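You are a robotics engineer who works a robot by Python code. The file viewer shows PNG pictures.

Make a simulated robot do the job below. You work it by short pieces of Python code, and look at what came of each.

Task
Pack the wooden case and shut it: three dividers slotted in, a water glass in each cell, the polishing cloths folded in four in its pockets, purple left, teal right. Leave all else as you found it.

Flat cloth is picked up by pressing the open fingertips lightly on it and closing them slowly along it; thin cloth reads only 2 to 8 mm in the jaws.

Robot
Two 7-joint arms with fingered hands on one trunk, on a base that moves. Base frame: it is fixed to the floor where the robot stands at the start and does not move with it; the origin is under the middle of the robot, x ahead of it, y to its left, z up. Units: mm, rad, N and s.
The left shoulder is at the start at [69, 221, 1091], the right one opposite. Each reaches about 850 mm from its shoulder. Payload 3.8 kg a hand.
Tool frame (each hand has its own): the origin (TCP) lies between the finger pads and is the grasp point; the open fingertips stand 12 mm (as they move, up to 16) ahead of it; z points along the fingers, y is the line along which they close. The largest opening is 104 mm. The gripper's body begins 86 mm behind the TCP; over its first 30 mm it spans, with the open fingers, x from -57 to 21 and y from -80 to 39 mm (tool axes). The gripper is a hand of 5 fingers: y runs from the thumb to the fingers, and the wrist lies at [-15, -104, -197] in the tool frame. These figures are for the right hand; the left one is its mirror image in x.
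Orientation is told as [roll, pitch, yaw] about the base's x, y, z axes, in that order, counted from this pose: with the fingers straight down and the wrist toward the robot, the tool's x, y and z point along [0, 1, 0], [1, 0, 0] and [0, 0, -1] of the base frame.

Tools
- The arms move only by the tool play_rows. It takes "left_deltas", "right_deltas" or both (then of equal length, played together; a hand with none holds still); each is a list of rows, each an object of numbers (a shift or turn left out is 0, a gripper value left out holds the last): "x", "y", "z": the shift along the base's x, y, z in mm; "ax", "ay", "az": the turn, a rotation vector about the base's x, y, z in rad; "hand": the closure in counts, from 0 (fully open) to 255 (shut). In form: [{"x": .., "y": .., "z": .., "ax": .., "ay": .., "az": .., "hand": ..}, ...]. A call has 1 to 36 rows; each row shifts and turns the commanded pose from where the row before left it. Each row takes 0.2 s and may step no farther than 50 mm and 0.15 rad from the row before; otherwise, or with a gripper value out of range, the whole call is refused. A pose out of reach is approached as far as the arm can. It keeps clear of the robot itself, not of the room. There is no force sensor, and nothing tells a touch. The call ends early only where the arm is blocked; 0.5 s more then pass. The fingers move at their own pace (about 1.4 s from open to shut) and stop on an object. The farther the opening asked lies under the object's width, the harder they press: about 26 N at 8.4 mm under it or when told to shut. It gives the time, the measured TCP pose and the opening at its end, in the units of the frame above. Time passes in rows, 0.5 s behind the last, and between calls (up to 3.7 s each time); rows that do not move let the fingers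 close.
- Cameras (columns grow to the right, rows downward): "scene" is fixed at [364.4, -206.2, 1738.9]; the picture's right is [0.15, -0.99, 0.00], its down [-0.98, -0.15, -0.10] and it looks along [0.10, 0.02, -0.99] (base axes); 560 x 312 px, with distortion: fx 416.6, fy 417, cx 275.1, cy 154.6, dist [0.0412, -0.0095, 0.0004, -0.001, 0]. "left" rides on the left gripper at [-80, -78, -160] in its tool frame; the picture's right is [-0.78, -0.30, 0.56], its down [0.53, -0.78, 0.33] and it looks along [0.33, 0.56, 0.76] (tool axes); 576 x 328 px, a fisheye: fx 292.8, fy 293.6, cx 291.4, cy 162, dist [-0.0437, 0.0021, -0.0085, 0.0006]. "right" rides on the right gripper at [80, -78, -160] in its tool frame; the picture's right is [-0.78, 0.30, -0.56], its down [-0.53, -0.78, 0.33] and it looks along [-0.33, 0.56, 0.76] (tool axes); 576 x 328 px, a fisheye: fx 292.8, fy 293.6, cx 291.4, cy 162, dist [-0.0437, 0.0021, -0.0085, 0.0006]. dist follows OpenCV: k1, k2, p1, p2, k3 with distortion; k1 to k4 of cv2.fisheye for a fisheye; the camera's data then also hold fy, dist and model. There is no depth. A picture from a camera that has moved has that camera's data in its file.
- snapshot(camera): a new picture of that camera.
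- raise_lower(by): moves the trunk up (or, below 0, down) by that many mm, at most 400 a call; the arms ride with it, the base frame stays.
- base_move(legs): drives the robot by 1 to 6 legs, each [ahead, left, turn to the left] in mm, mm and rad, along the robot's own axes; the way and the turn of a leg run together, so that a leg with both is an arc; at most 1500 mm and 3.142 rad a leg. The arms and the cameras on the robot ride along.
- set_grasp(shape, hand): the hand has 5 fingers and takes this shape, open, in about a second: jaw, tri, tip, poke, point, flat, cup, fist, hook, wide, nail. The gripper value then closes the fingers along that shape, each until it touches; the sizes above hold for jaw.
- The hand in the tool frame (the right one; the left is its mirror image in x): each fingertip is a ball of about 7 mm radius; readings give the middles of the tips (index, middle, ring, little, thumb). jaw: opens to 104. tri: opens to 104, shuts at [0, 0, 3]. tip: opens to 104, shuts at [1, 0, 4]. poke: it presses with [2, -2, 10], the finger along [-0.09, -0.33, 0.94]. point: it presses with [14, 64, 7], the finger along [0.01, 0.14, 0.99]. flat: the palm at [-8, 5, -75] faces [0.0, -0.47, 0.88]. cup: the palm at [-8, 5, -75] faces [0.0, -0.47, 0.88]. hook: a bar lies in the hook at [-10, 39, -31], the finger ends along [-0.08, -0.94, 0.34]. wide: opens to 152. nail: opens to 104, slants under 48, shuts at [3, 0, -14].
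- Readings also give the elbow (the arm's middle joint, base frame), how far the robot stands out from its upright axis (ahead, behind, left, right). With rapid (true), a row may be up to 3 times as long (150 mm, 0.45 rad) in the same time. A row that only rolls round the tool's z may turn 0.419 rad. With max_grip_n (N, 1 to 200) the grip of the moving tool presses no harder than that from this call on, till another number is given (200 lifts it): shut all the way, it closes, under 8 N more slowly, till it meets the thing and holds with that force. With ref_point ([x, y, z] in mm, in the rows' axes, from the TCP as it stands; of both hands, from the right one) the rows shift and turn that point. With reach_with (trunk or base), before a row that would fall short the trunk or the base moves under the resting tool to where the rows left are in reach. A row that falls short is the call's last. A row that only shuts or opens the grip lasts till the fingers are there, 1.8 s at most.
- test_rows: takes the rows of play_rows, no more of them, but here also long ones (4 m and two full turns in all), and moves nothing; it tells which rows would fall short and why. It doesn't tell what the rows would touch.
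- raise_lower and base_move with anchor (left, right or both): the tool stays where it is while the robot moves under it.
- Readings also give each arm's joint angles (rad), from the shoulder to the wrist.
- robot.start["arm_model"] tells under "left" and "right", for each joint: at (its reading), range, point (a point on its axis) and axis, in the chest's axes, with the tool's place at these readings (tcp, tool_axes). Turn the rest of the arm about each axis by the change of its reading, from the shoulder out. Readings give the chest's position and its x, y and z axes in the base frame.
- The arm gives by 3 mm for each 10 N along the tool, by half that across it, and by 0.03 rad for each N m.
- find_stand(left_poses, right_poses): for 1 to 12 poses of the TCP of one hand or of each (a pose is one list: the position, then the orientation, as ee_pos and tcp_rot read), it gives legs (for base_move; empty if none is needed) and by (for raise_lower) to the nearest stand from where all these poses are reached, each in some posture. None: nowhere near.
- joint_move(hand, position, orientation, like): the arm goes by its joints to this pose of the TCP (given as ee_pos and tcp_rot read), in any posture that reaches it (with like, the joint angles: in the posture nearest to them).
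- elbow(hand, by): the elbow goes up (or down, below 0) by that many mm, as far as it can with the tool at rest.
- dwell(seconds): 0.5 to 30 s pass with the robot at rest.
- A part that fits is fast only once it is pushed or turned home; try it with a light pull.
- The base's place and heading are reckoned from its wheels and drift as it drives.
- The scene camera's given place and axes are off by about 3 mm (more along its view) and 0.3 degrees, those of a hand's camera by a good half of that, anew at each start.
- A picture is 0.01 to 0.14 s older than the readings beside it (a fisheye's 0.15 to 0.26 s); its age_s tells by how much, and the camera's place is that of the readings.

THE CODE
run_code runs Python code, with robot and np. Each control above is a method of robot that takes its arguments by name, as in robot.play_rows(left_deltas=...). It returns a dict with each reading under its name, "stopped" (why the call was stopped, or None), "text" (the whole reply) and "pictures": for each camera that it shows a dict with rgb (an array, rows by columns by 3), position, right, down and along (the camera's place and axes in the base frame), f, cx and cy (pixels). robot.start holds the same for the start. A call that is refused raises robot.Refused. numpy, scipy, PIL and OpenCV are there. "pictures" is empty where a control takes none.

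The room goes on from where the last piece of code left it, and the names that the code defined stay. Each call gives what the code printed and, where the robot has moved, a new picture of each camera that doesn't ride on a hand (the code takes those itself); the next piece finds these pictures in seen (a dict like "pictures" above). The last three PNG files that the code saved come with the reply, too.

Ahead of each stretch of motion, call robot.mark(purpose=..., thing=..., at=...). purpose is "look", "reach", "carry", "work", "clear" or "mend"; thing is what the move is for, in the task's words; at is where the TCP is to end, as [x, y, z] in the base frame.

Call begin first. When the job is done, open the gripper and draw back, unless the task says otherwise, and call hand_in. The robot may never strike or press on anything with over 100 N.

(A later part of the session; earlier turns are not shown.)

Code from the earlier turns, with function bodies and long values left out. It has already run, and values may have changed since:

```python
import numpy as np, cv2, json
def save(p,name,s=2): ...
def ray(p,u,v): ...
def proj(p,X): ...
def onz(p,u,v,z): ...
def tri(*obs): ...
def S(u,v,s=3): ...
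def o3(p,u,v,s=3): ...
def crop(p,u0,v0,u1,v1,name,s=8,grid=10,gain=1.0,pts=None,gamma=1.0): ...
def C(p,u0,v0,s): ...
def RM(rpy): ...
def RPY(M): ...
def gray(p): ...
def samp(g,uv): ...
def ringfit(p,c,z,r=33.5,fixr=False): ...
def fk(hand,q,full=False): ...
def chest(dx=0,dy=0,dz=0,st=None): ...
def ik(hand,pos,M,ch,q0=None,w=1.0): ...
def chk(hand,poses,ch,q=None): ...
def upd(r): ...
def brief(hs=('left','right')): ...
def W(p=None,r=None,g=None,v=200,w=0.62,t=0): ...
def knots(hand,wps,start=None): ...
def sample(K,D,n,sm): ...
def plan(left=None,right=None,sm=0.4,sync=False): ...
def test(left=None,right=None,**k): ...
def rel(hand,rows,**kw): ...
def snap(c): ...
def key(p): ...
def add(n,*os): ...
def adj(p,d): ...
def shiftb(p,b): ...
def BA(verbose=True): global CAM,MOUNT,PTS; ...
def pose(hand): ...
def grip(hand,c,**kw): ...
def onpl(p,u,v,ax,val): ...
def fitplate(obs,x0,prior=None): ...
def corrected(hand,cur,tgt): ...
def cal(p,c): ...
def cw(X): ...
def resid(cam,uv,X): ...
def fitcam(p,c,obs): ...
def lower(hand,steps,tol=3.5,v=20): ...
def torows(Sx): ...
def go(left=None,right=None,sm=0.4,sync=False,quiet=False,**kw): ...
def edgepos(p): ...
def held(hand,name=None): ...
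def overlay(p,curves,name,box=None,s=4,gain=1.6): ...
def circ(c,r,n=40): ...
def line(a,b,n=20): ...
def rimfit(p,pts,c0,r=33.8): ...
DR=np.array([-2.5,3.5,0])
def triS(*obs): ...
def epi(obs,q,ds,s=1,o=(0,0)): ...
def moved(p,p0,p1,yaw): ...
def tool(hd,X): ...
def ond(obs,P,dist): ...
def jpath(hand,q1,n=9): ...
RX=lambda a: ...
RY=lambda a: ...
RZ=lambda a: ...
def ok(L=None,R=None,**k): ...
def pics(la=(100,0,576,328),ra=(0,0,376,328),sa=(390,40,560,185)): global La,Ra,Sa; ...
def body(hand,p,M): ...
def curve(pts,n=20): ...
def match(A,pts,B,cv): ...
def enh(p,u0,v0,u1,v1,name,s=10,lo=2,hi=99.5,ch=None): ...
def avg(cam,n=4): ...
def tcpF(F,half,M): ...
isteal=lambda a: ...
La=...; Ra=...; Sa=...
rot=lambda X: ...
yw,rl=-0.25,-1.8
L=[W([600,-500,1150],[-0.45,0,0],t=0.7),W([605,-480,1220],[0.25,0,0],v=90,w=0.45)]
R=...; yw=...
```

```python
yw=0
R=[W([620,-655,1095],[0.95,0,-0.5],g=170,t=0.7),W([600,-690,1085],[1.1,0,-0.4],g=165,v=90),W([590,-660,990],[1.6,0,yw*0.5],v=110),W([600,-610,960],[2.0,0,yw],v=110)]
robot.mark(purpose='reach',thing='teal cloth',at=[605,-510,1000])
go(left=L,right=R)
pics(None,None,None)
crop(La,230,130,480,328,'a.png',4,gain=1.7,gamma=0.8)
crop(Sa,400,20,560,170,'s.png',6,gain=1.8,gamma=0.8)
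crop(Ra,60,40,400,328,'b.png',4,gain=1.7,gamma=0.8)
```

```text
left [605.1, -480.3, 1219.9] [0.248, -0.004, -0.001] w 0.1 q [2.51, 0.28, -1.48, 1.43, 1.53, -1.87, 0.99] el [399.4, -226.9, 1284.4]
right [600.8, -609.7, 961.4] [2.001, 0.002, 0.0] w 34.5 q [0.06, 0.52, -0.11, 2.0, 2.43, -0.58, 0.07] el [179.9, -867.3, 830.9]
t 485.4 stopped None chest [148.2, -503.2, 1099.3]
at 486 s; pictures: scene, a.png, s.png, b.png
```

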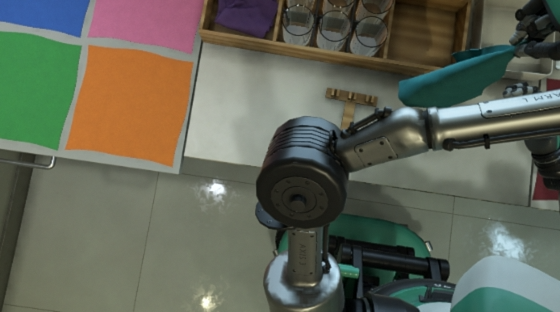

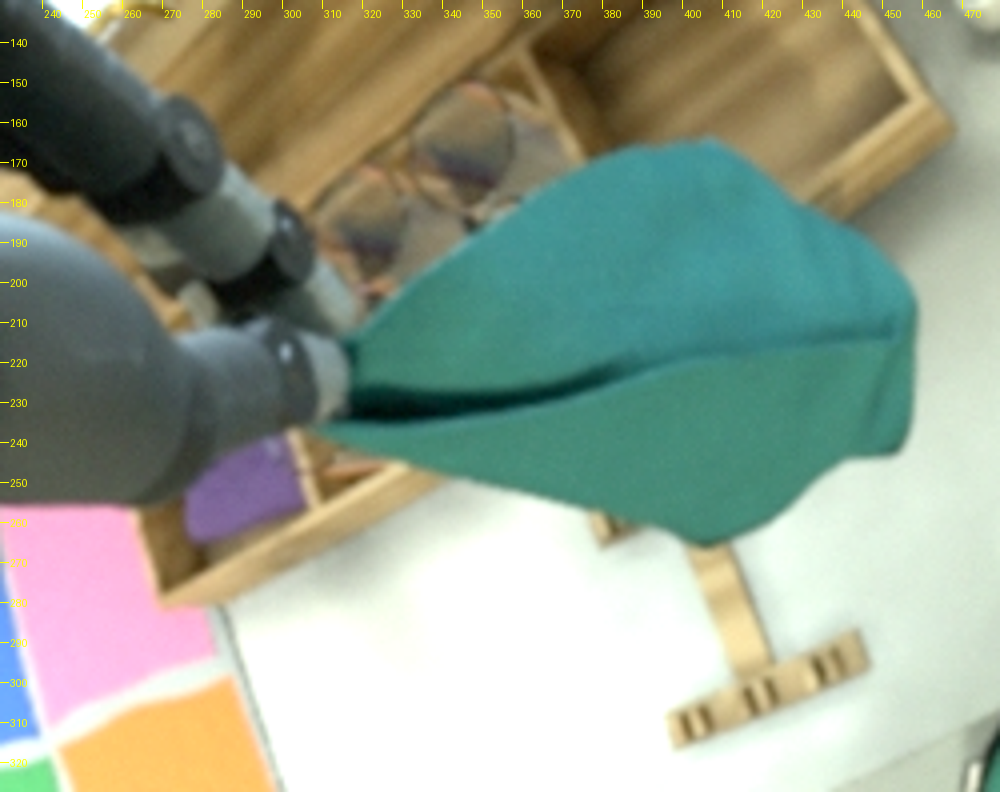

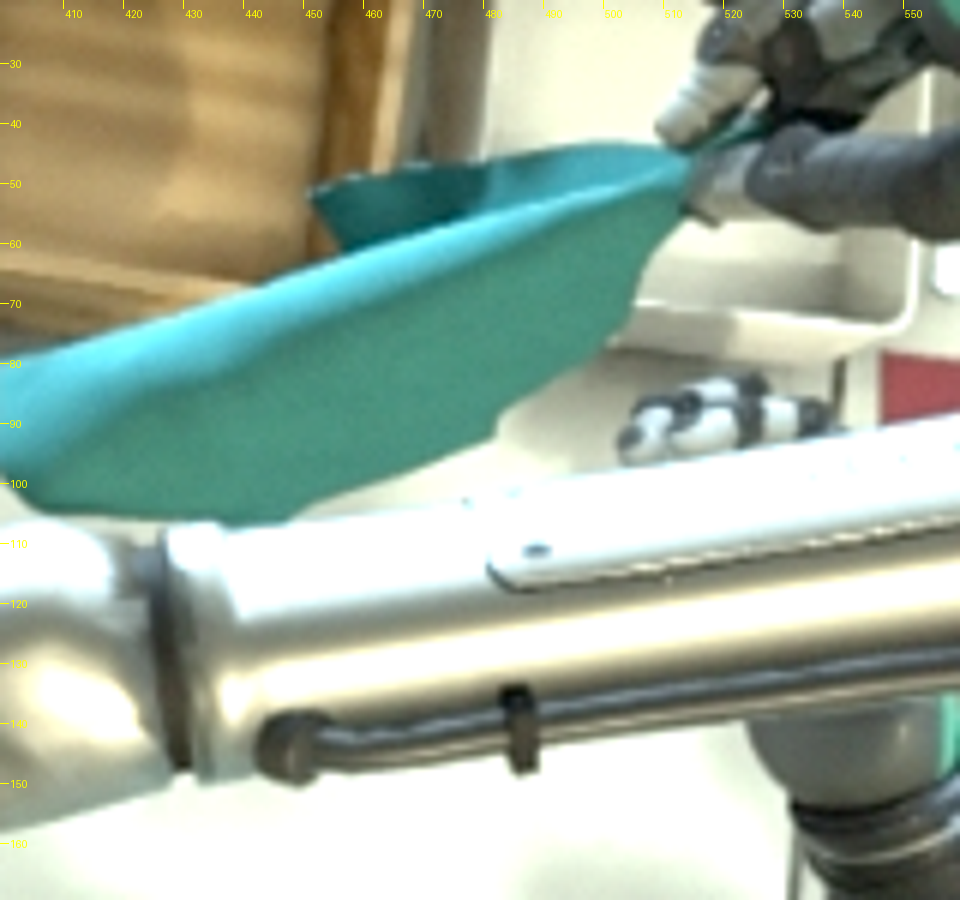

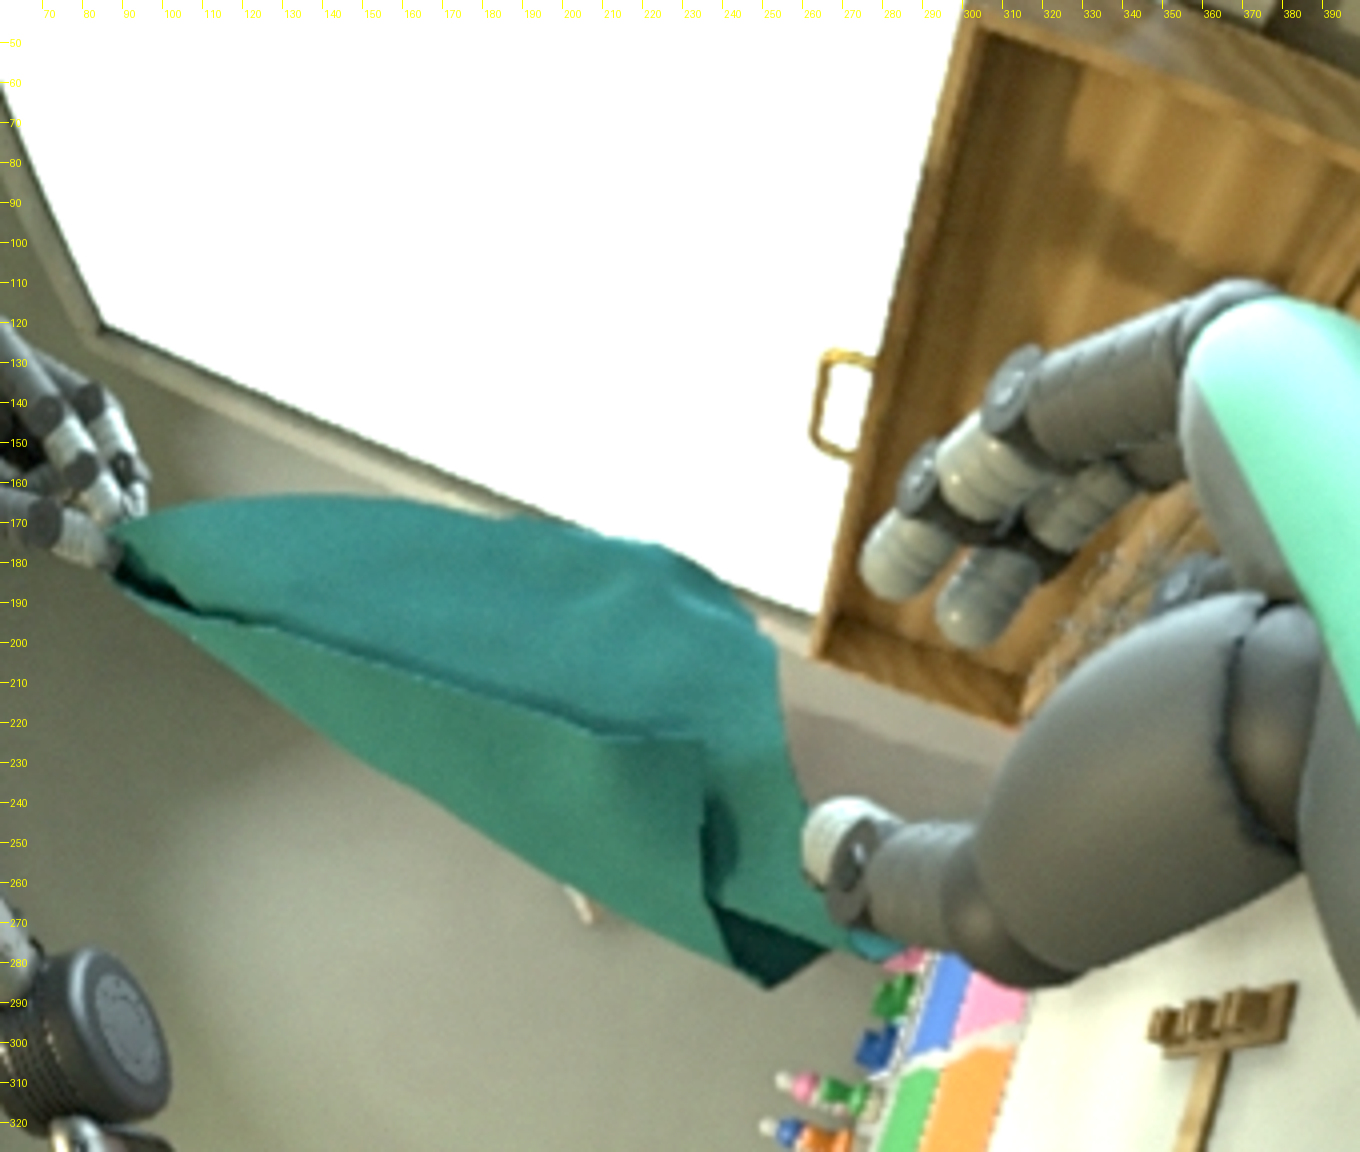

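```python
import inspect
La=robot.snapshot(camera='left')['pictures']['left']
Ra=robot.snapshot(camera='right')['pictures']['right']
Sa=robot.snapshot(camera='scene')['pictures']['scene']
crop(La,0,0,576,328,'La.png',2)
crop(Ra,0,0,576,328,'Ra.png',2)
crop(Sa,0,0,560,312,'Sa.png',2)
```

```text
at 490 s; pictures: La.png, Ra.png, Sa.png
```

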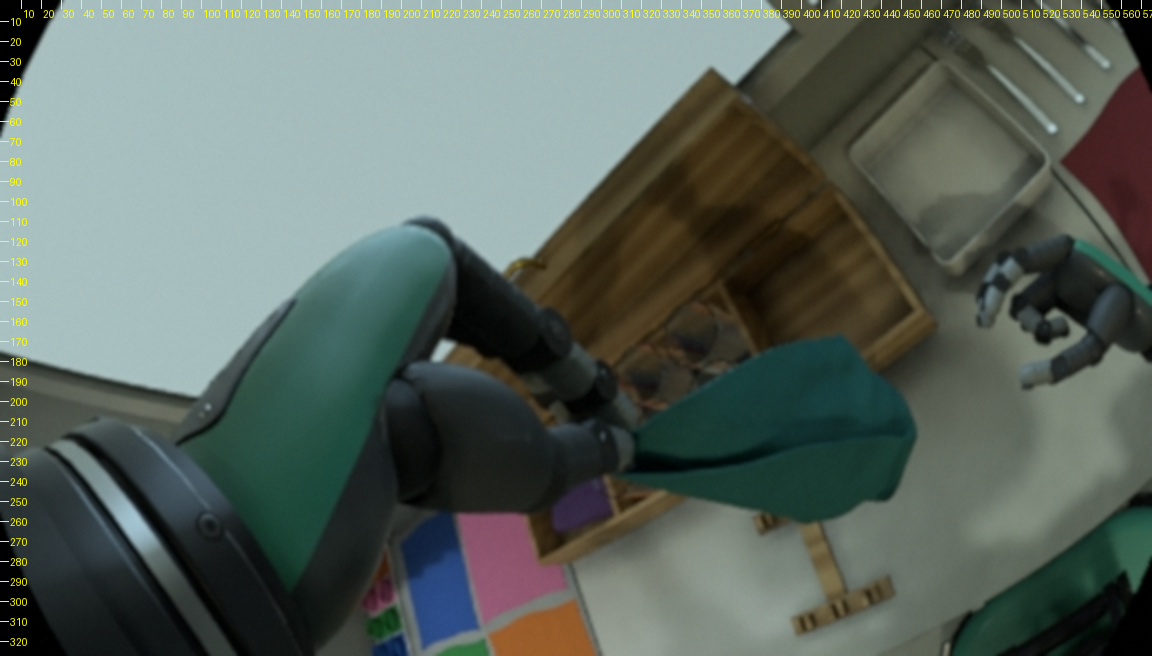

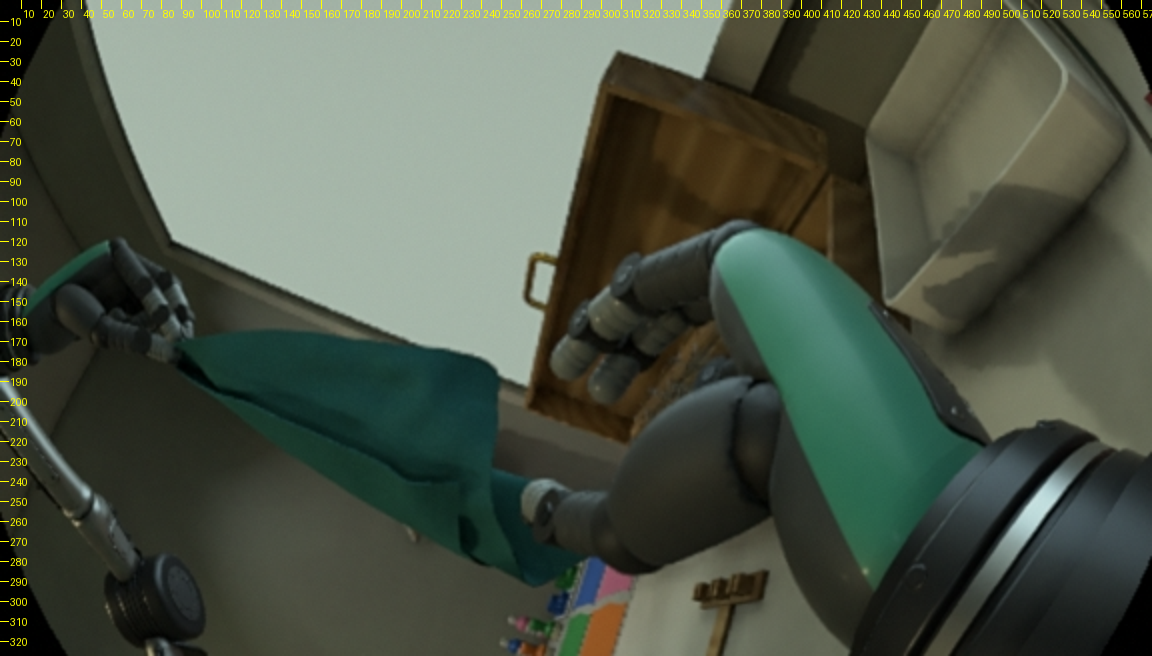

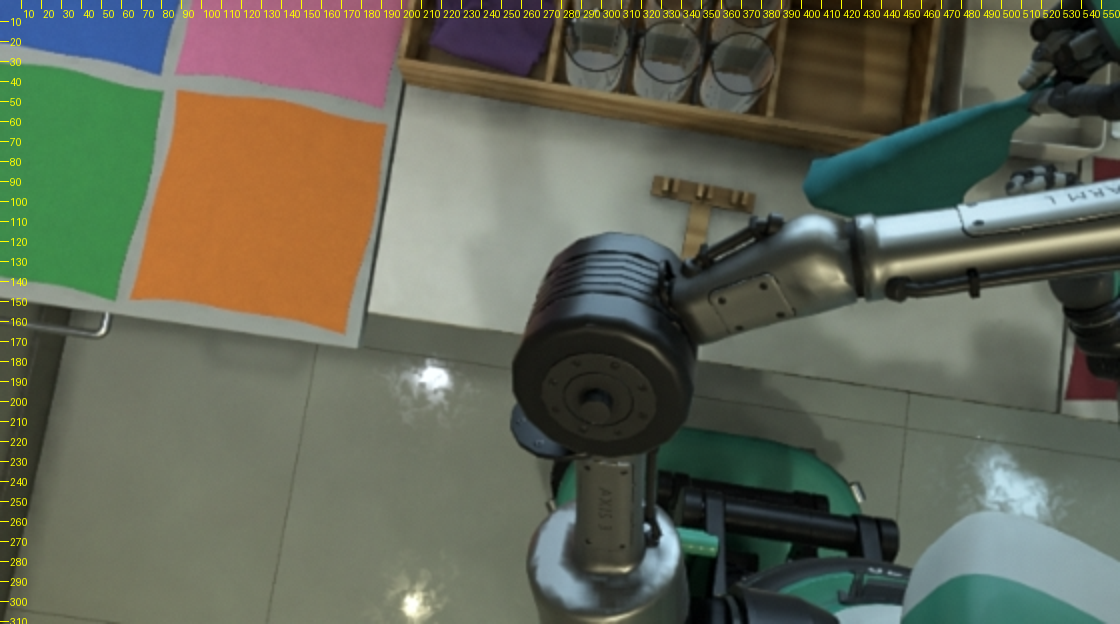

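```python
La=avg('left',4); Ra=avg('right',4); Sa=avg('scene',4)
crop(La,290,150,480,280,'La.png',6,gain=1.8)
crop(Ra,70,150,310,300,'Ra.png',5,gain=2.0)
crop(Sa,390,20,560,125,'Sa.png',6,gain=1.4)
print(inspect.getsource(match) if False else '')
```

```text
at 494 s; pictures: La.png, Ra.png, Sa.png
```

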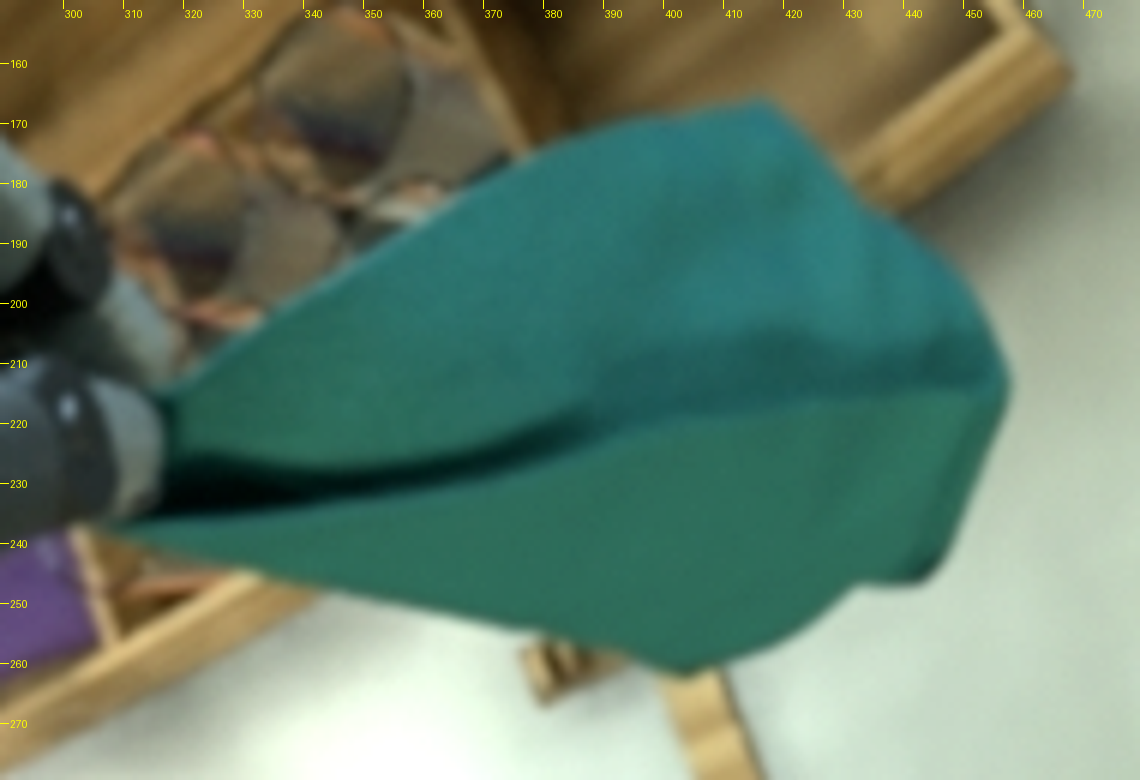

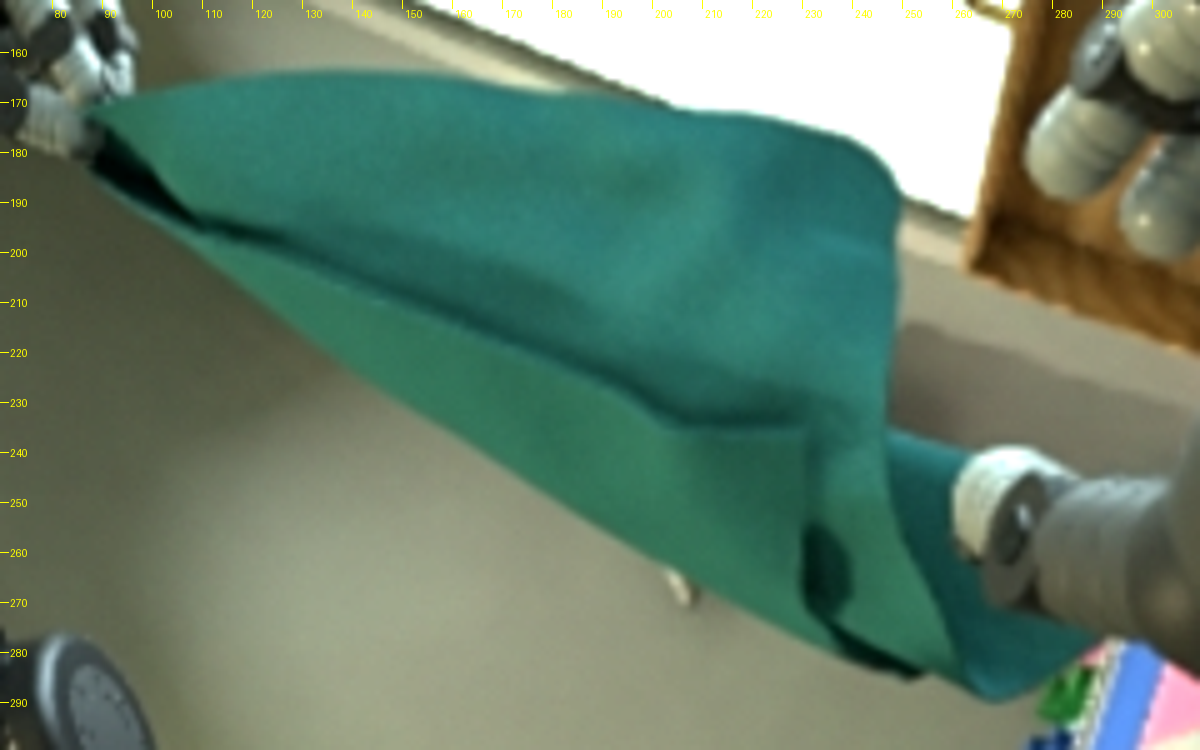

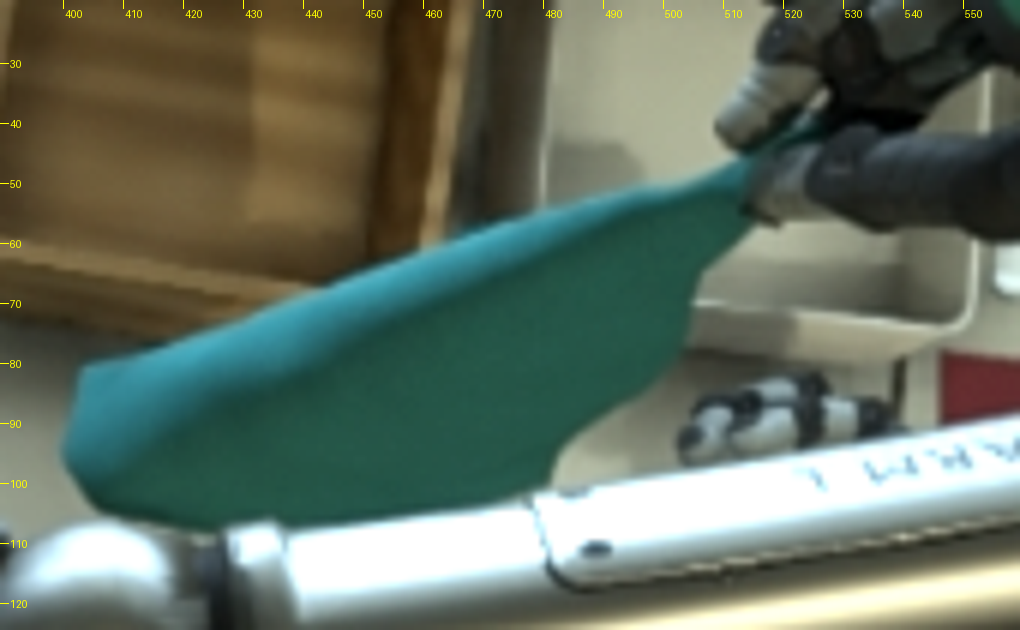

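```python
P=np.array([605,-480,1220.])
print('B', tri((Ra,230,235),(La,452,214.5)))
print('bulge', tri((Ra,247,187),(La,417,166)))
print('A?', tri((Ra,255,285),(La,443,246)))
print('A? dist', ond((Ra,255,285),P,232))
print('low', tri((Ra,288,277),(La,443,246)), tri((Ra,268,289),(La,443,246)))
for uv in [(403,81),(400,95),(406,104),(480,100),(500,82),(505,65)]:
    print(uv, [np.round(onz(Sa,uv[0],uv[1],z)+DR) for z in (890,950,1000,1050,1100)])
enh(Ra,200,215,300,300,'Ra.png',11)
enh(La,390,190,470,275,'La.png',11)
```

```text
B (array([ 594.9, -521.3, 1000.9]), [3.8, 3.8])
bulge (array([ 663.7, -511.2, 1008. ]), [5.4, 5.4])
A? (array([ 567.9, -480.3,  962.4]), [0.0, 0.0])
A? dist [ 568. -479.  962.]
low (array([ 580.4, -473. ,  931.2]), [9.5, 9.5]) (array([ 569.3, -476.1,  947.9]), [0.0, 0.0])
(403, 81) [array([ 643., -423.,  890.]), array([ 623., -408.,  950.]), array([ 607., -395., 1000.]), array([ 590., -382., 1050.]), array([ 574., -369., 1100.])]
(400, 95) [array([ 612., -421.,  890.]), array([ 595., -405.,  950.]), array([ 580., -393., 1000.]), array([ 566., -380., 1050.]), array([ 551., -367., 1100.])]
(406, 104) [array([ 595., -435.,  890.]), array([ 579., -419.,  950.]), array([ 566., -405., 1000.]), array([ 552., -392., 1050.]), array([ 538., -378., 1100.])]
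(480, 100) [array([ 626., -582.,  890.]), array([ 607., -556.,  950.]), array([ 592., -534., 1000.]), array([ 576., -511., 1050.]), array([ 561., -489., 1100.])]
(500, 82) [array([ 669., -618.,  890.]), array([ 647., -589.,  950.]), array([ 629., -565., 1000.]), array([ 612., -541., 1050.]), array([ 594., -516., 1100.])]
(505, 65) [array([ 706., -625.,  890.]), array([ 682., -595.,  950.]), array([ 662., -570., 1000.]), array([ 642., -546., 1050.]), array([ 622., -521., 1100.])]
Traceback (most recent call last):
  File "code225", line 10, in <module>
    enh(La,390,190,470,275,'La.png',11)
    ~~~^^^^^^^^^^^^^^^^^^^^^^^^^^^^^^^^
  File "code180", line 6, in enh
    g=a.mean(2); l,h_=np.percentile(g[pur],[lo,hi])
                      ~~~~~~~~~~~~~^^^^^^^^^^^^^^^^
IndexError: index -1 is out of bounds for axis 0 with size 0
at 494 s; pictures: Ra.png
```

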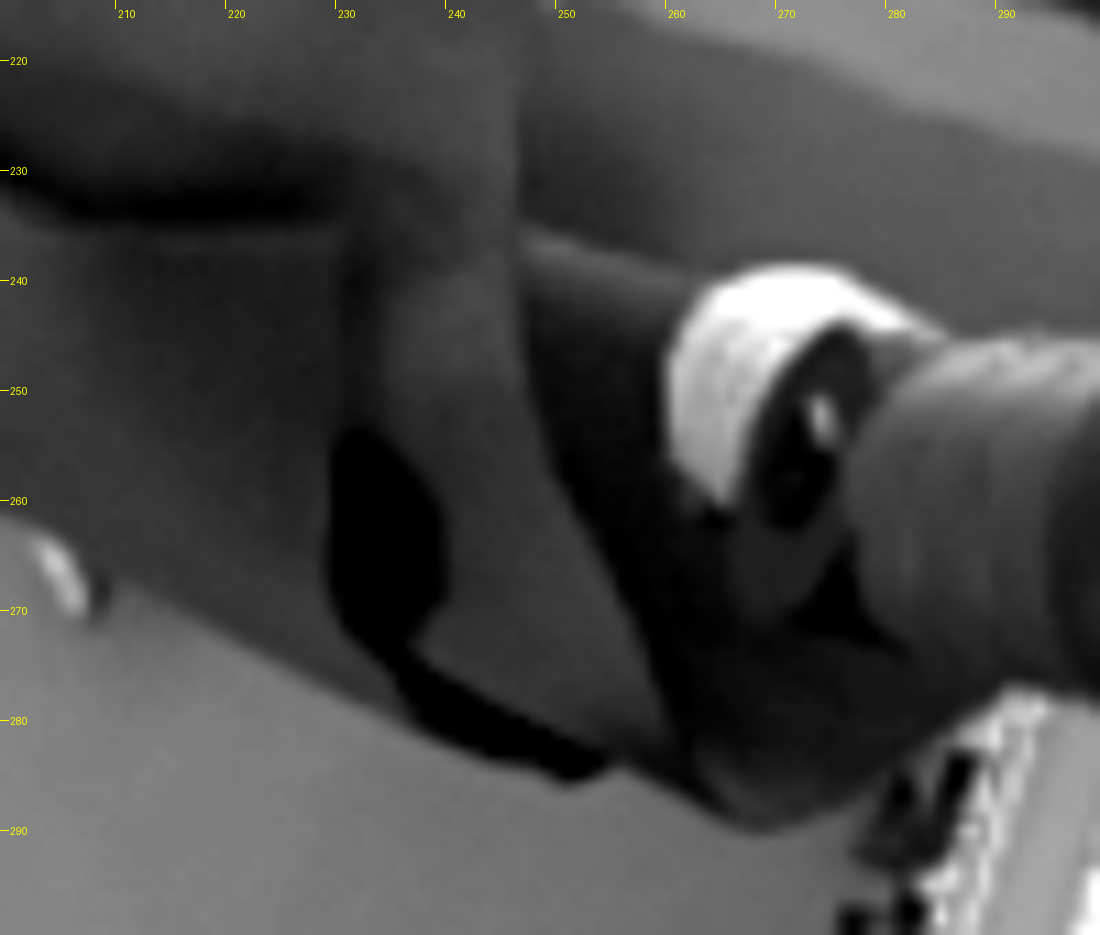

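```python
for yaw in (-1.0,-1.3,-1.57):
    print(yaw, ok([W([605,-470,1220],[0.25,0,yaw])],None))
    print(ik('left',np.array([605,-470,1220.]),RM([0.25,0,yaw]),chest(),np.array([2.51,.28,-1.48,1.43,1.53,-1.87,.99])))
print(robot.start['arm_model']['left'].keys() if isinstance(robot.start['arm_model']['left'],dict) else '')
am=robot.start['arm_model']['left']
print([j['range'] for j in am['joints']] if 'joints' in am else am)
```

```text
-1.0 True
(array([ 2.33982641,  0.56610786, -1.29718306,  1.5787673 ,  1.78480832, -1.48898624,  0.06724489]), np.float64(0.0), np.float64(0.0), np.float64(0.52), array([ 403., -149., 1237.]))
-1.3 True
(array([ 2.26002539,  0.57052198, -1.22257209,  1.51500473,  1.90943219, -1.48509525, -0.25836882]), np.float64(0.0), np.float64(0.0), np.float64(0.52), array([ 413., -147., 1221.]))
-1.57 True
(array([ 2.20675788,  0.54290206, -1.1745703 ,  1.4208923 ,  2.03118472, -1.53214514, -0.55140375]), np.float64(0.0), np.float64(0.0), np.float64(0.47), array([ 422., -154., 1211.]))
dict_keys(['at', 'range', 'point', 'axis', 'slides', 'tcp', 'tool_axes'])
{'at': [1.53397, 0.28222, -1.06221, 2.01236, 0.80931, -2.0101, 1.32279], 'range': [[-1.15192, 2.96706], [-0.40143, 2.56563], [-2.56563, 2.56563], [0.03491, 2.51327], [-2.86234, 2.86234], [-2.00713, 2.00713], [-3.00197, 3.00197]], 'point': [[39.7, 152.2, 0.2], [39.7, 221.2, 0.2], [123.8, 245.6, -2.9], [327.7, 277.7, 4.0], [338.4, 182.5, 56.1], [299.5, -13.2, 155.8], [341.0, -13.2, 119.6]], 'axis': [[0.0, -1.0, 0.0001], [0.0367, 0.0001, 0.9993], [-0.9598, -0.2785, 0.0352], [0.1035, -0.4678, -0.8778], [0.1743, 0.8774, -0.447], [-0.6374, -0.2455, -0.7304], [-0.7534, 0.0, 0.6575]], 'slides': [False, False, False, False, False, False, False], 'tcp': [442.4, -28.2, -15.7], 'tool_axes': [[-0.0001, 1.0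, -0.0001], [0.9786, 0.0001, 0.206], [0.206, 0.0, -0.9786]]}
at 499 s; pictures: scene
```

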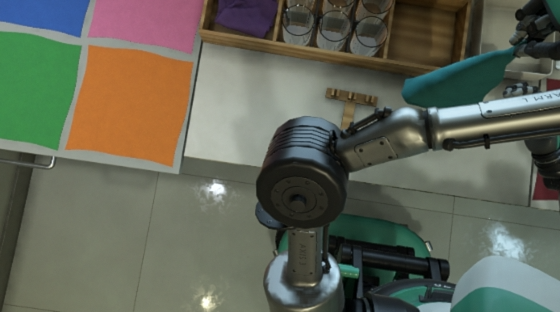

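```python
robot.mark(purpose='work',thing='teal cloth',at=[605,-470,1220])
r=go(left=[W([605,-470,1220],[0.25,0,-1.4],w=0.5)])
r=robot.dwell(seconds=1.0)
La=robot.snapshot(camera='left')['pictures']['left']
Ra=robot.snapshot(camera='right')['pictures']['right']
Sa=robot.snapshot(camera='scene')['pictures']['scene']
crop(La,290,130,500,300,'La.png',5,gain=1.8)
crop(Ra,60,130,330,320,'Ra.png',4,gain=2.0)
crop(Sa,370,10,560,150,'Sa.png',6,gain=1.4)
```

```text
left [605.7, -469.6, 1220.8] [0.253, 0.002, -1.404] w 0.1 q [2.2, 0.55, -1.14, 1.48, 1.91, -1.53, -0.36] el [421.9, -151.7, 1210.0]
t 502.4 stopped None chest [149.4, -503.5, 1098.5]
at 504 s; pictures: scene, La.png, Ra.png, Sa.png
```

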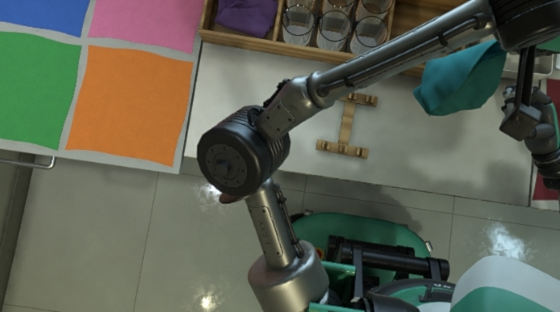

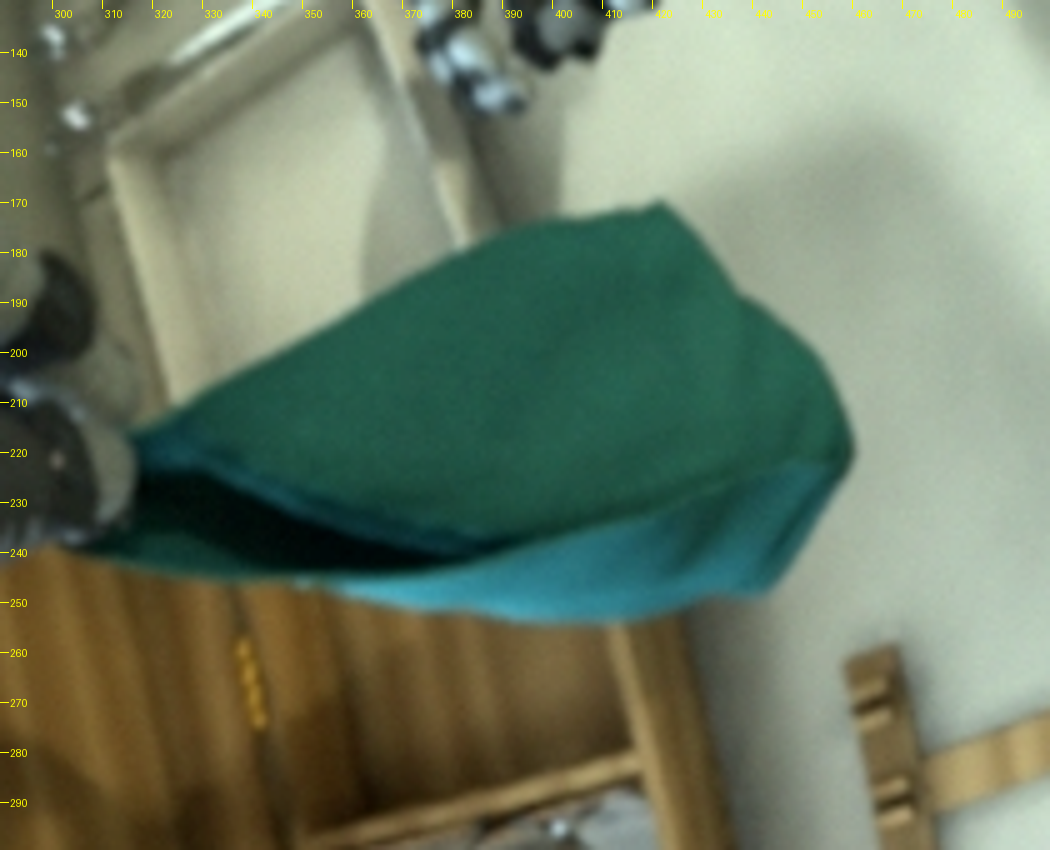

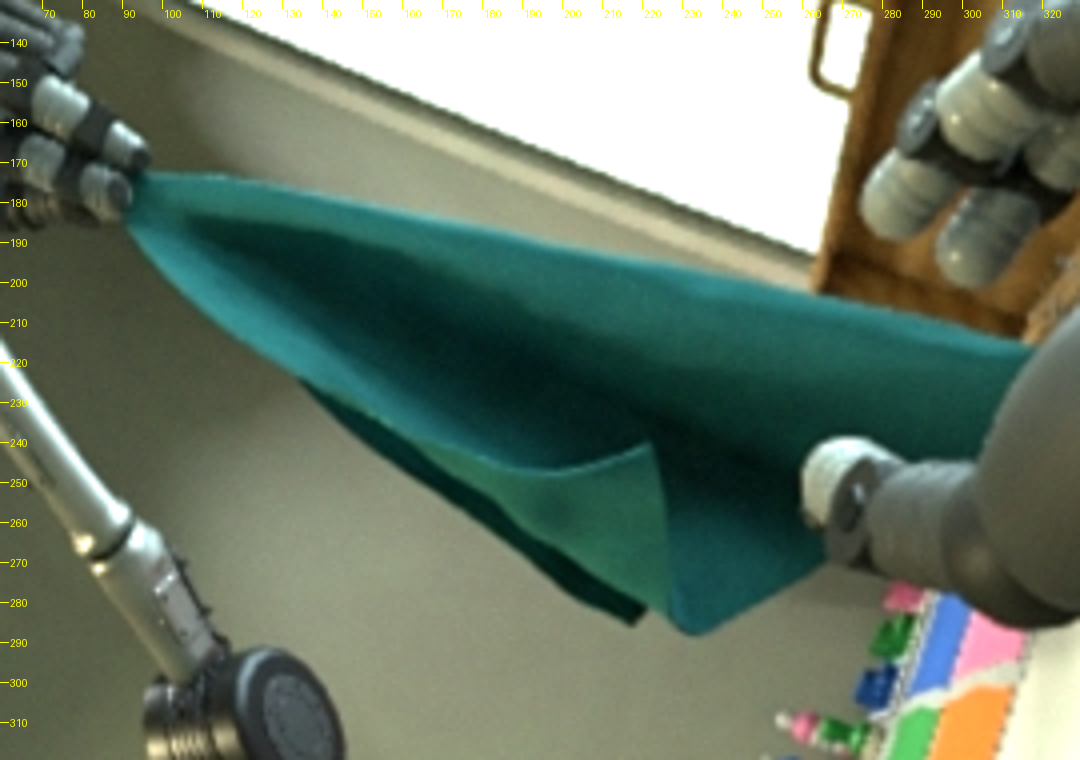

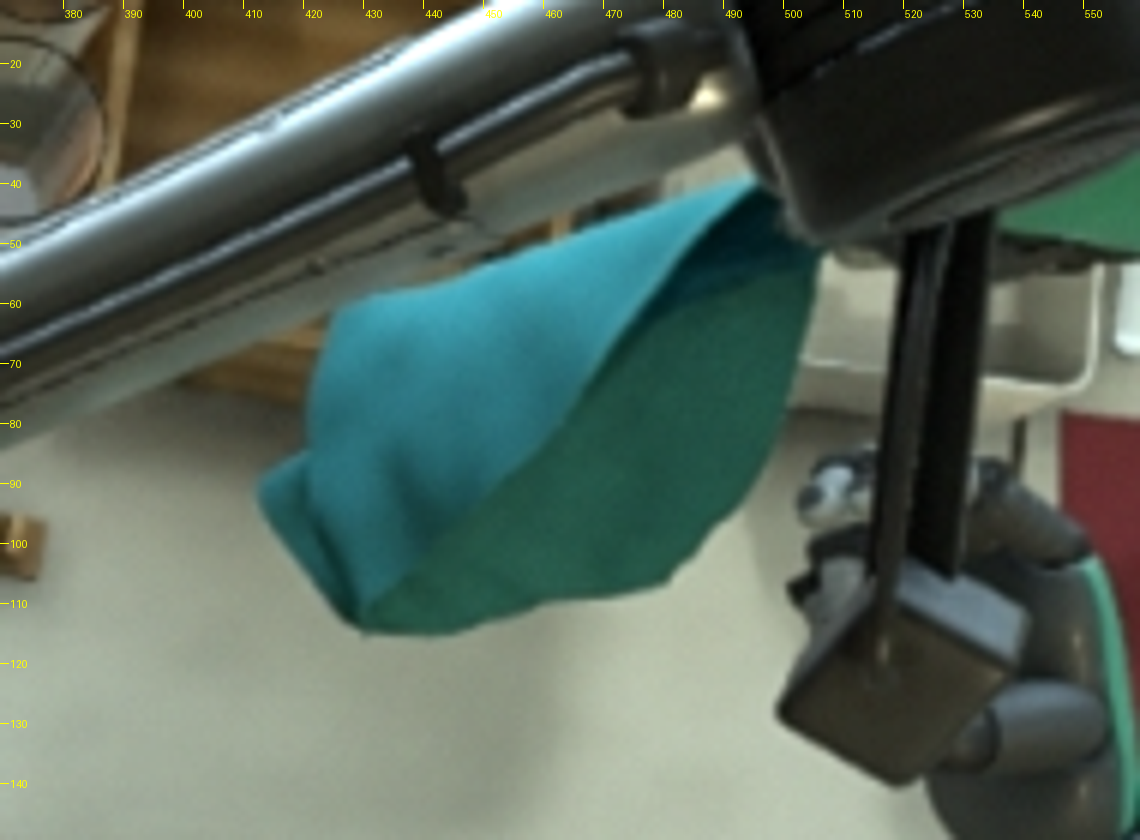

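```python
obs=[]
for i in range(3):
    La=robot.snapshot(camera='left')['pictures']['left']
    Ra=robot.snapshot(camera='right')['pictures']['right']
    Sa=robot.snapshot(camera='scene')['pictures']['scene']
    obs.append((La,Ra,Sa))
print([np.abs(obs[i][1]['rgb'][200:300,150:250].astype(float)-obs[2][1]['rgb'][200:300,150:250]).mean() for i in range(2)])
crop(La,370,150,470,260,'La.png',9,gain=1.8)
crop(Ra,140,200,270,300,'Ra.png',8,gain=2.0)
crop(Sa,410,40,520,125,'Sa.png',10,gain=1.4)
```

```text
[np.float64(2.8553), np.float64(7.645166666666666)]
at 508 s; pictures: La.png, Ra.png, Sa.png
```

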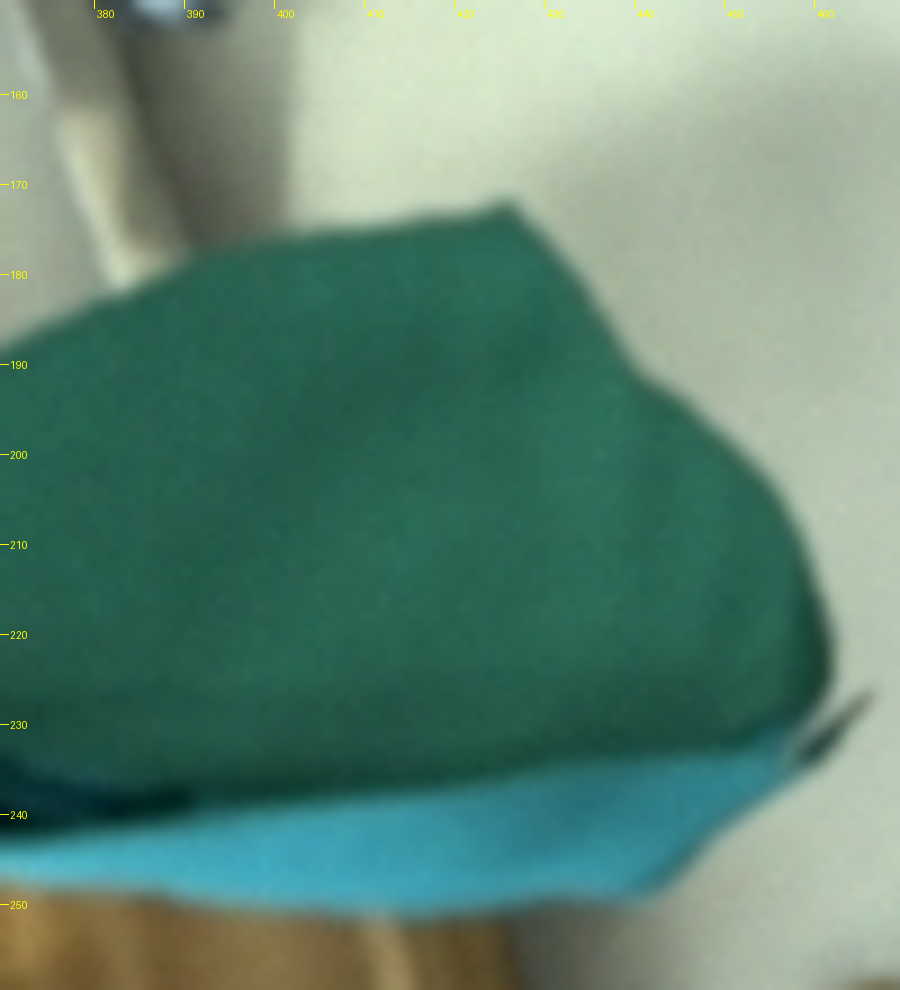

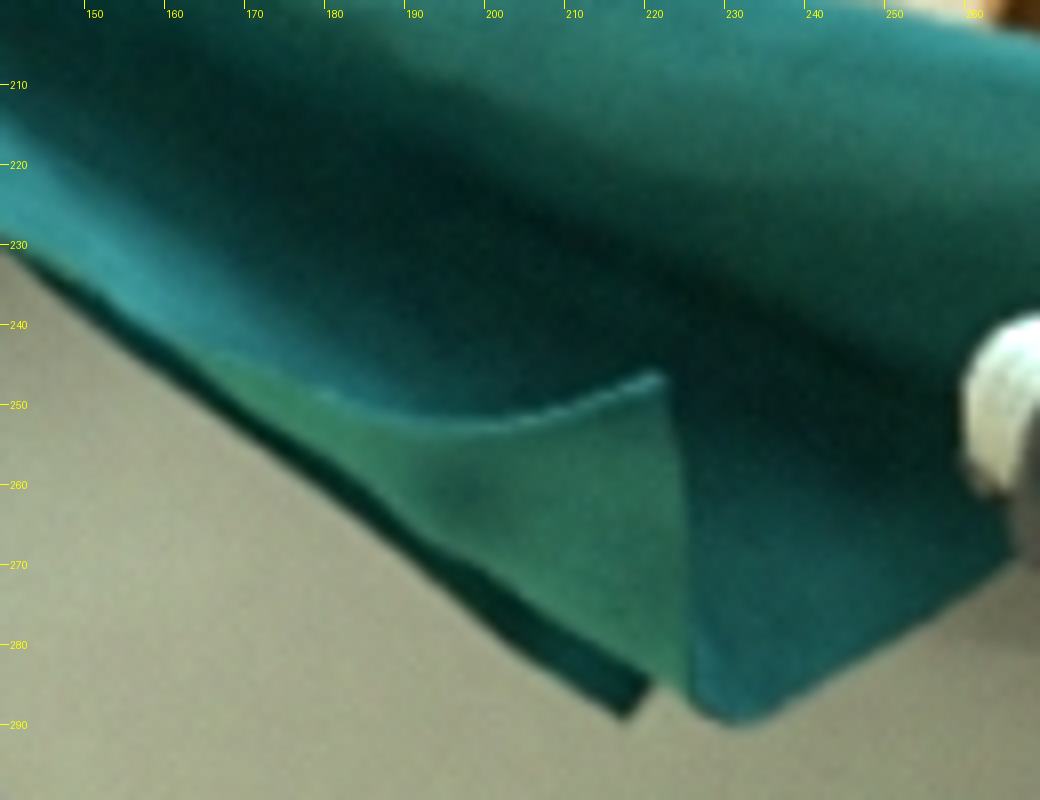

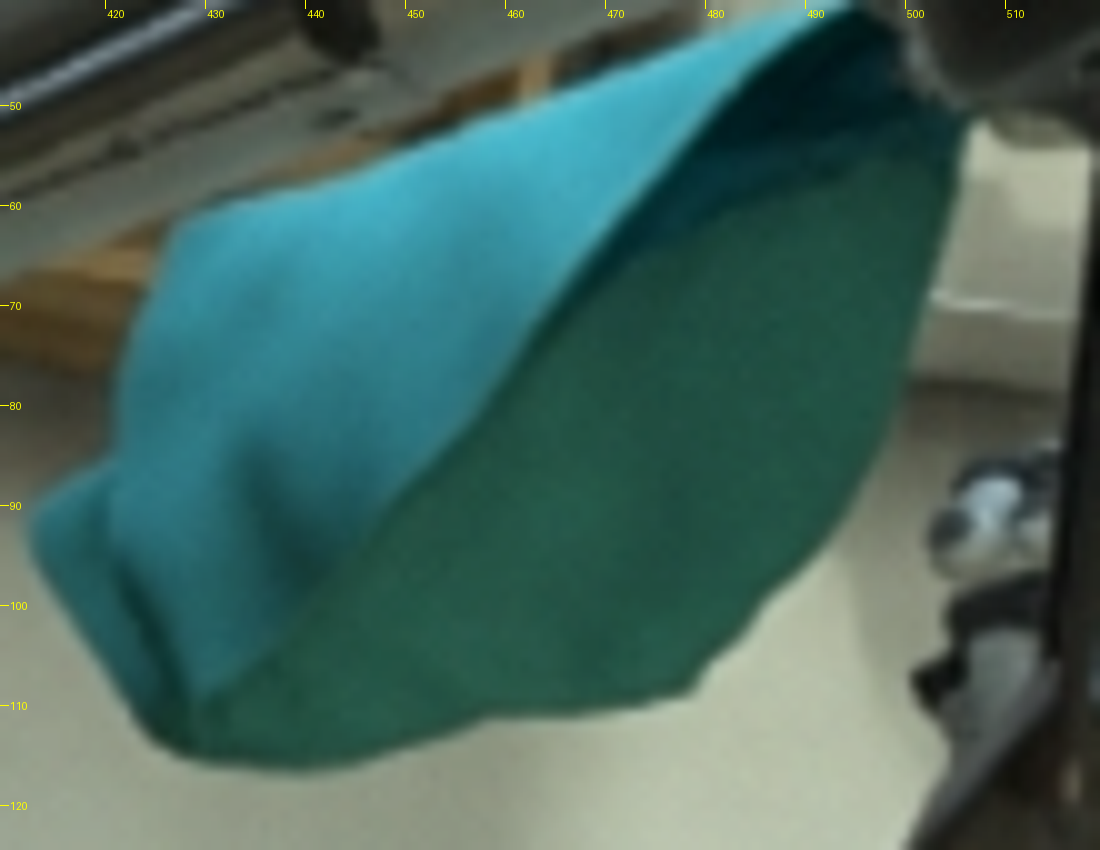

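```python
print('A', tri((Ra,222,246.5),(La,426,172)))
print('A S', triS((Ra,222,246.5),(La,426,172),(Sa,478.5,108.5)))
cvR=curve([(222,246.5),(210,250.5),(200,252.5),(190,251.5),(180,248.5),(165,243)])
print(match(La,[(415,174),(403,175.5),(391,178),(380,183)],Ra,cvR))
cvR=curve([(222,246.5),(224,256),(225,266),(225.5,276),(226,286),(232,290)])
print(match(La,[(431,178),(436,185),(440,191),(447,196),(455,204)],Ra,cvR))
La=robot.snapshot(camera='left')['pictures']['left']
Ra=robot.snapshot(camera='right')['pictures']['right']
Sa=robot.snapshot(camera='scene')['pictures']['scene']
crop(La,370,150,470,260,'La.png',7,gain=1.8)
crop(Ra,140,200,270,300,'Ra.png',7,gain=2.0)
```

```text
A (array([ 581.2, -529.5, 1001.4]), [3.7, 3.7])
A S (array([ 578.6, -534.2, 1000.7]), [5.1, 5.5, 5.9])
(415, 174) [ 571. -512. 1060.] 5.8 [165. 243.]
(403, 175.5) [ 577. -513. 1063.] 19.6 [165. 243.]
(391, 178) [ 583. -512. 1068.] 33.2 [165. 243.]
(380, 183) [ 589. -508. 1074.] 45.6 [165. 243.]
[[ 571.  -512.  1060.1]
 [ 577.  -513.1 1063.4]
 [ 582.9 -512.3 1067.9]
 [ 588.6 -507.8 1073.7]]
(431, 178) [ 575. -519.  997.] 0.2 [224. 260.]
(436, 185) [ 573. -508.  996.] 0.0 [225. 266.]
(440, 191) [ 570. -498.  995.] 0.0 [225. 270.]
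(447, 196) [ 565. -489.  993.] 0.2 [226. 278.]
(455, 204) [ 558. -475.  990.] 0.0 [226. 286.]
[[ 575.4 -519.   997. ]
 [ 572.6 -507.7  995.8]
 [ 570.5 -498.3  995.1]
 [ 564.6 -488.7  992.8]
 [ 558.5 -475.   990.5]]
at 512 s; pictures: La.png, Ra.png
```

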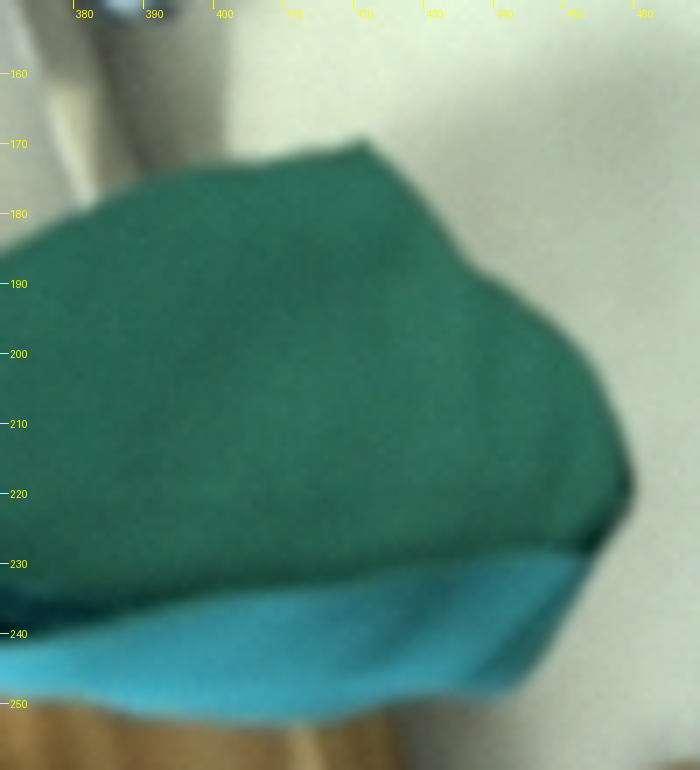

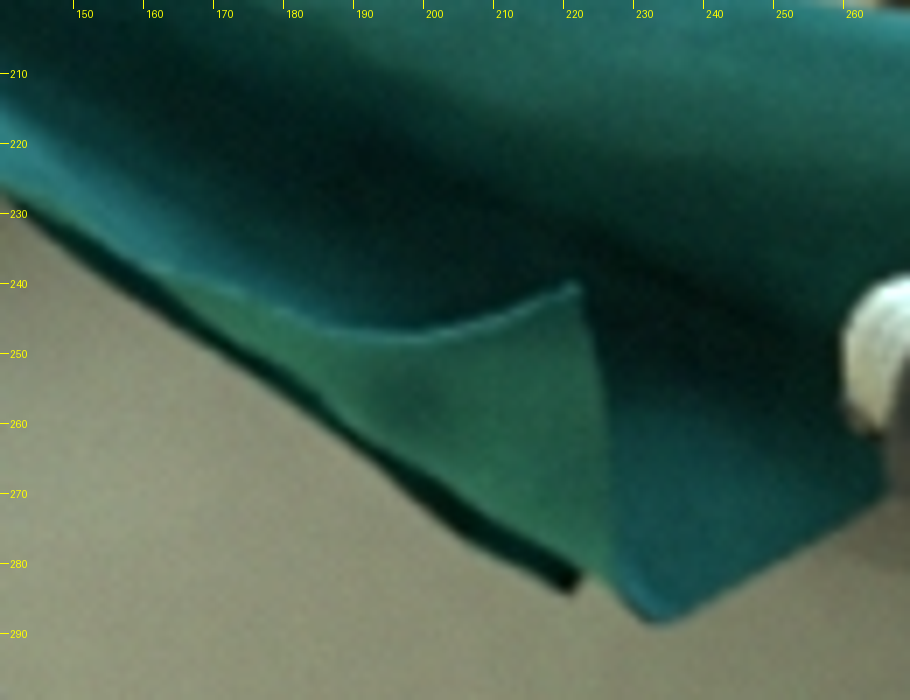

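```python
print('A', tri((Ra,221.5,240.5),(La,421,169.5)))
for r_,s_ in [((210,245),(486,99)),((198,248),(490,95)),((198,248),(494,91)),((185,246),(497,85))]:
    print(triS((Ra,*r_),(Sa,*s_)))
for l_ in [(410,171),(400,172.5),(390,174),(380,179)]:
    print([ (tri((Ra,*r_),(La,*l_))[0].round(), tri((Ra,*r_),(La,*l_))[1][0]) for r_ in [(210,245),(198,248),(185,246),(172,241)]])
rp=[2.15,-0.15,0.35]; M=RM(rp); print(M.round(2))
G=np.array([573,-517,1013.]); pre=G-M[:,2]*38
print(pre)
print(ok(None,[W(pre,rp),W(G,rp)]))
```

```text
A (array([ 585.4, -535.1, 1003.3]), [3.2, 3.2])
(array([ 584. , -541. , 1013.8]), [5.3, 5.3])
(array([ 582.7, -539. , 1025.5]), [10.9, 10.9])
(array([ 585.9, -542.2, 1027. ]), [15.1, 15.1])
(array([ 587.4, -536.3, 1042.4]), [19.4, 19.4])
[(array([ 587., -532., 1016.]), 6.4), (array([ 582., -528., 1026.]), 7.7), (array([ 578., -524., 1039.]), 6.9), (array([ 576., -520., 1053.]), 4.6)]
[(array([ 593., -533., 1019.]), 13.0), (array([ 588., -529., 1030.]), 14.2), (array([ 584., -524., 1042.]), 13.0), (array([ 581., -520., 1056.]), 10.5)]
[(array([ 598., -533., 1023.]), 19.6), (array([ 593., -529., 1033.]), 20.5), (array([ 589., -525., 1046.]), 19.2), (array([ 586., -520., 1060.]), 16.3)]
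[(array([ 605., -529., 1028.]), 26.1), (array([ 599., -524., 1038.]), 26.9), (array([ 595., -520., 1051.]), 25.3), (array([ 592., -515., 1065.]), 22.1)]
[[ 0.07  0.93 -0.36]
 [-0.56  0.34  0.76]
 [ 0.83  0.15  0.54]]
[ 586.82469608 -545.8082629   992.4339657 ]
True
at 516 s; pictures: scene
```

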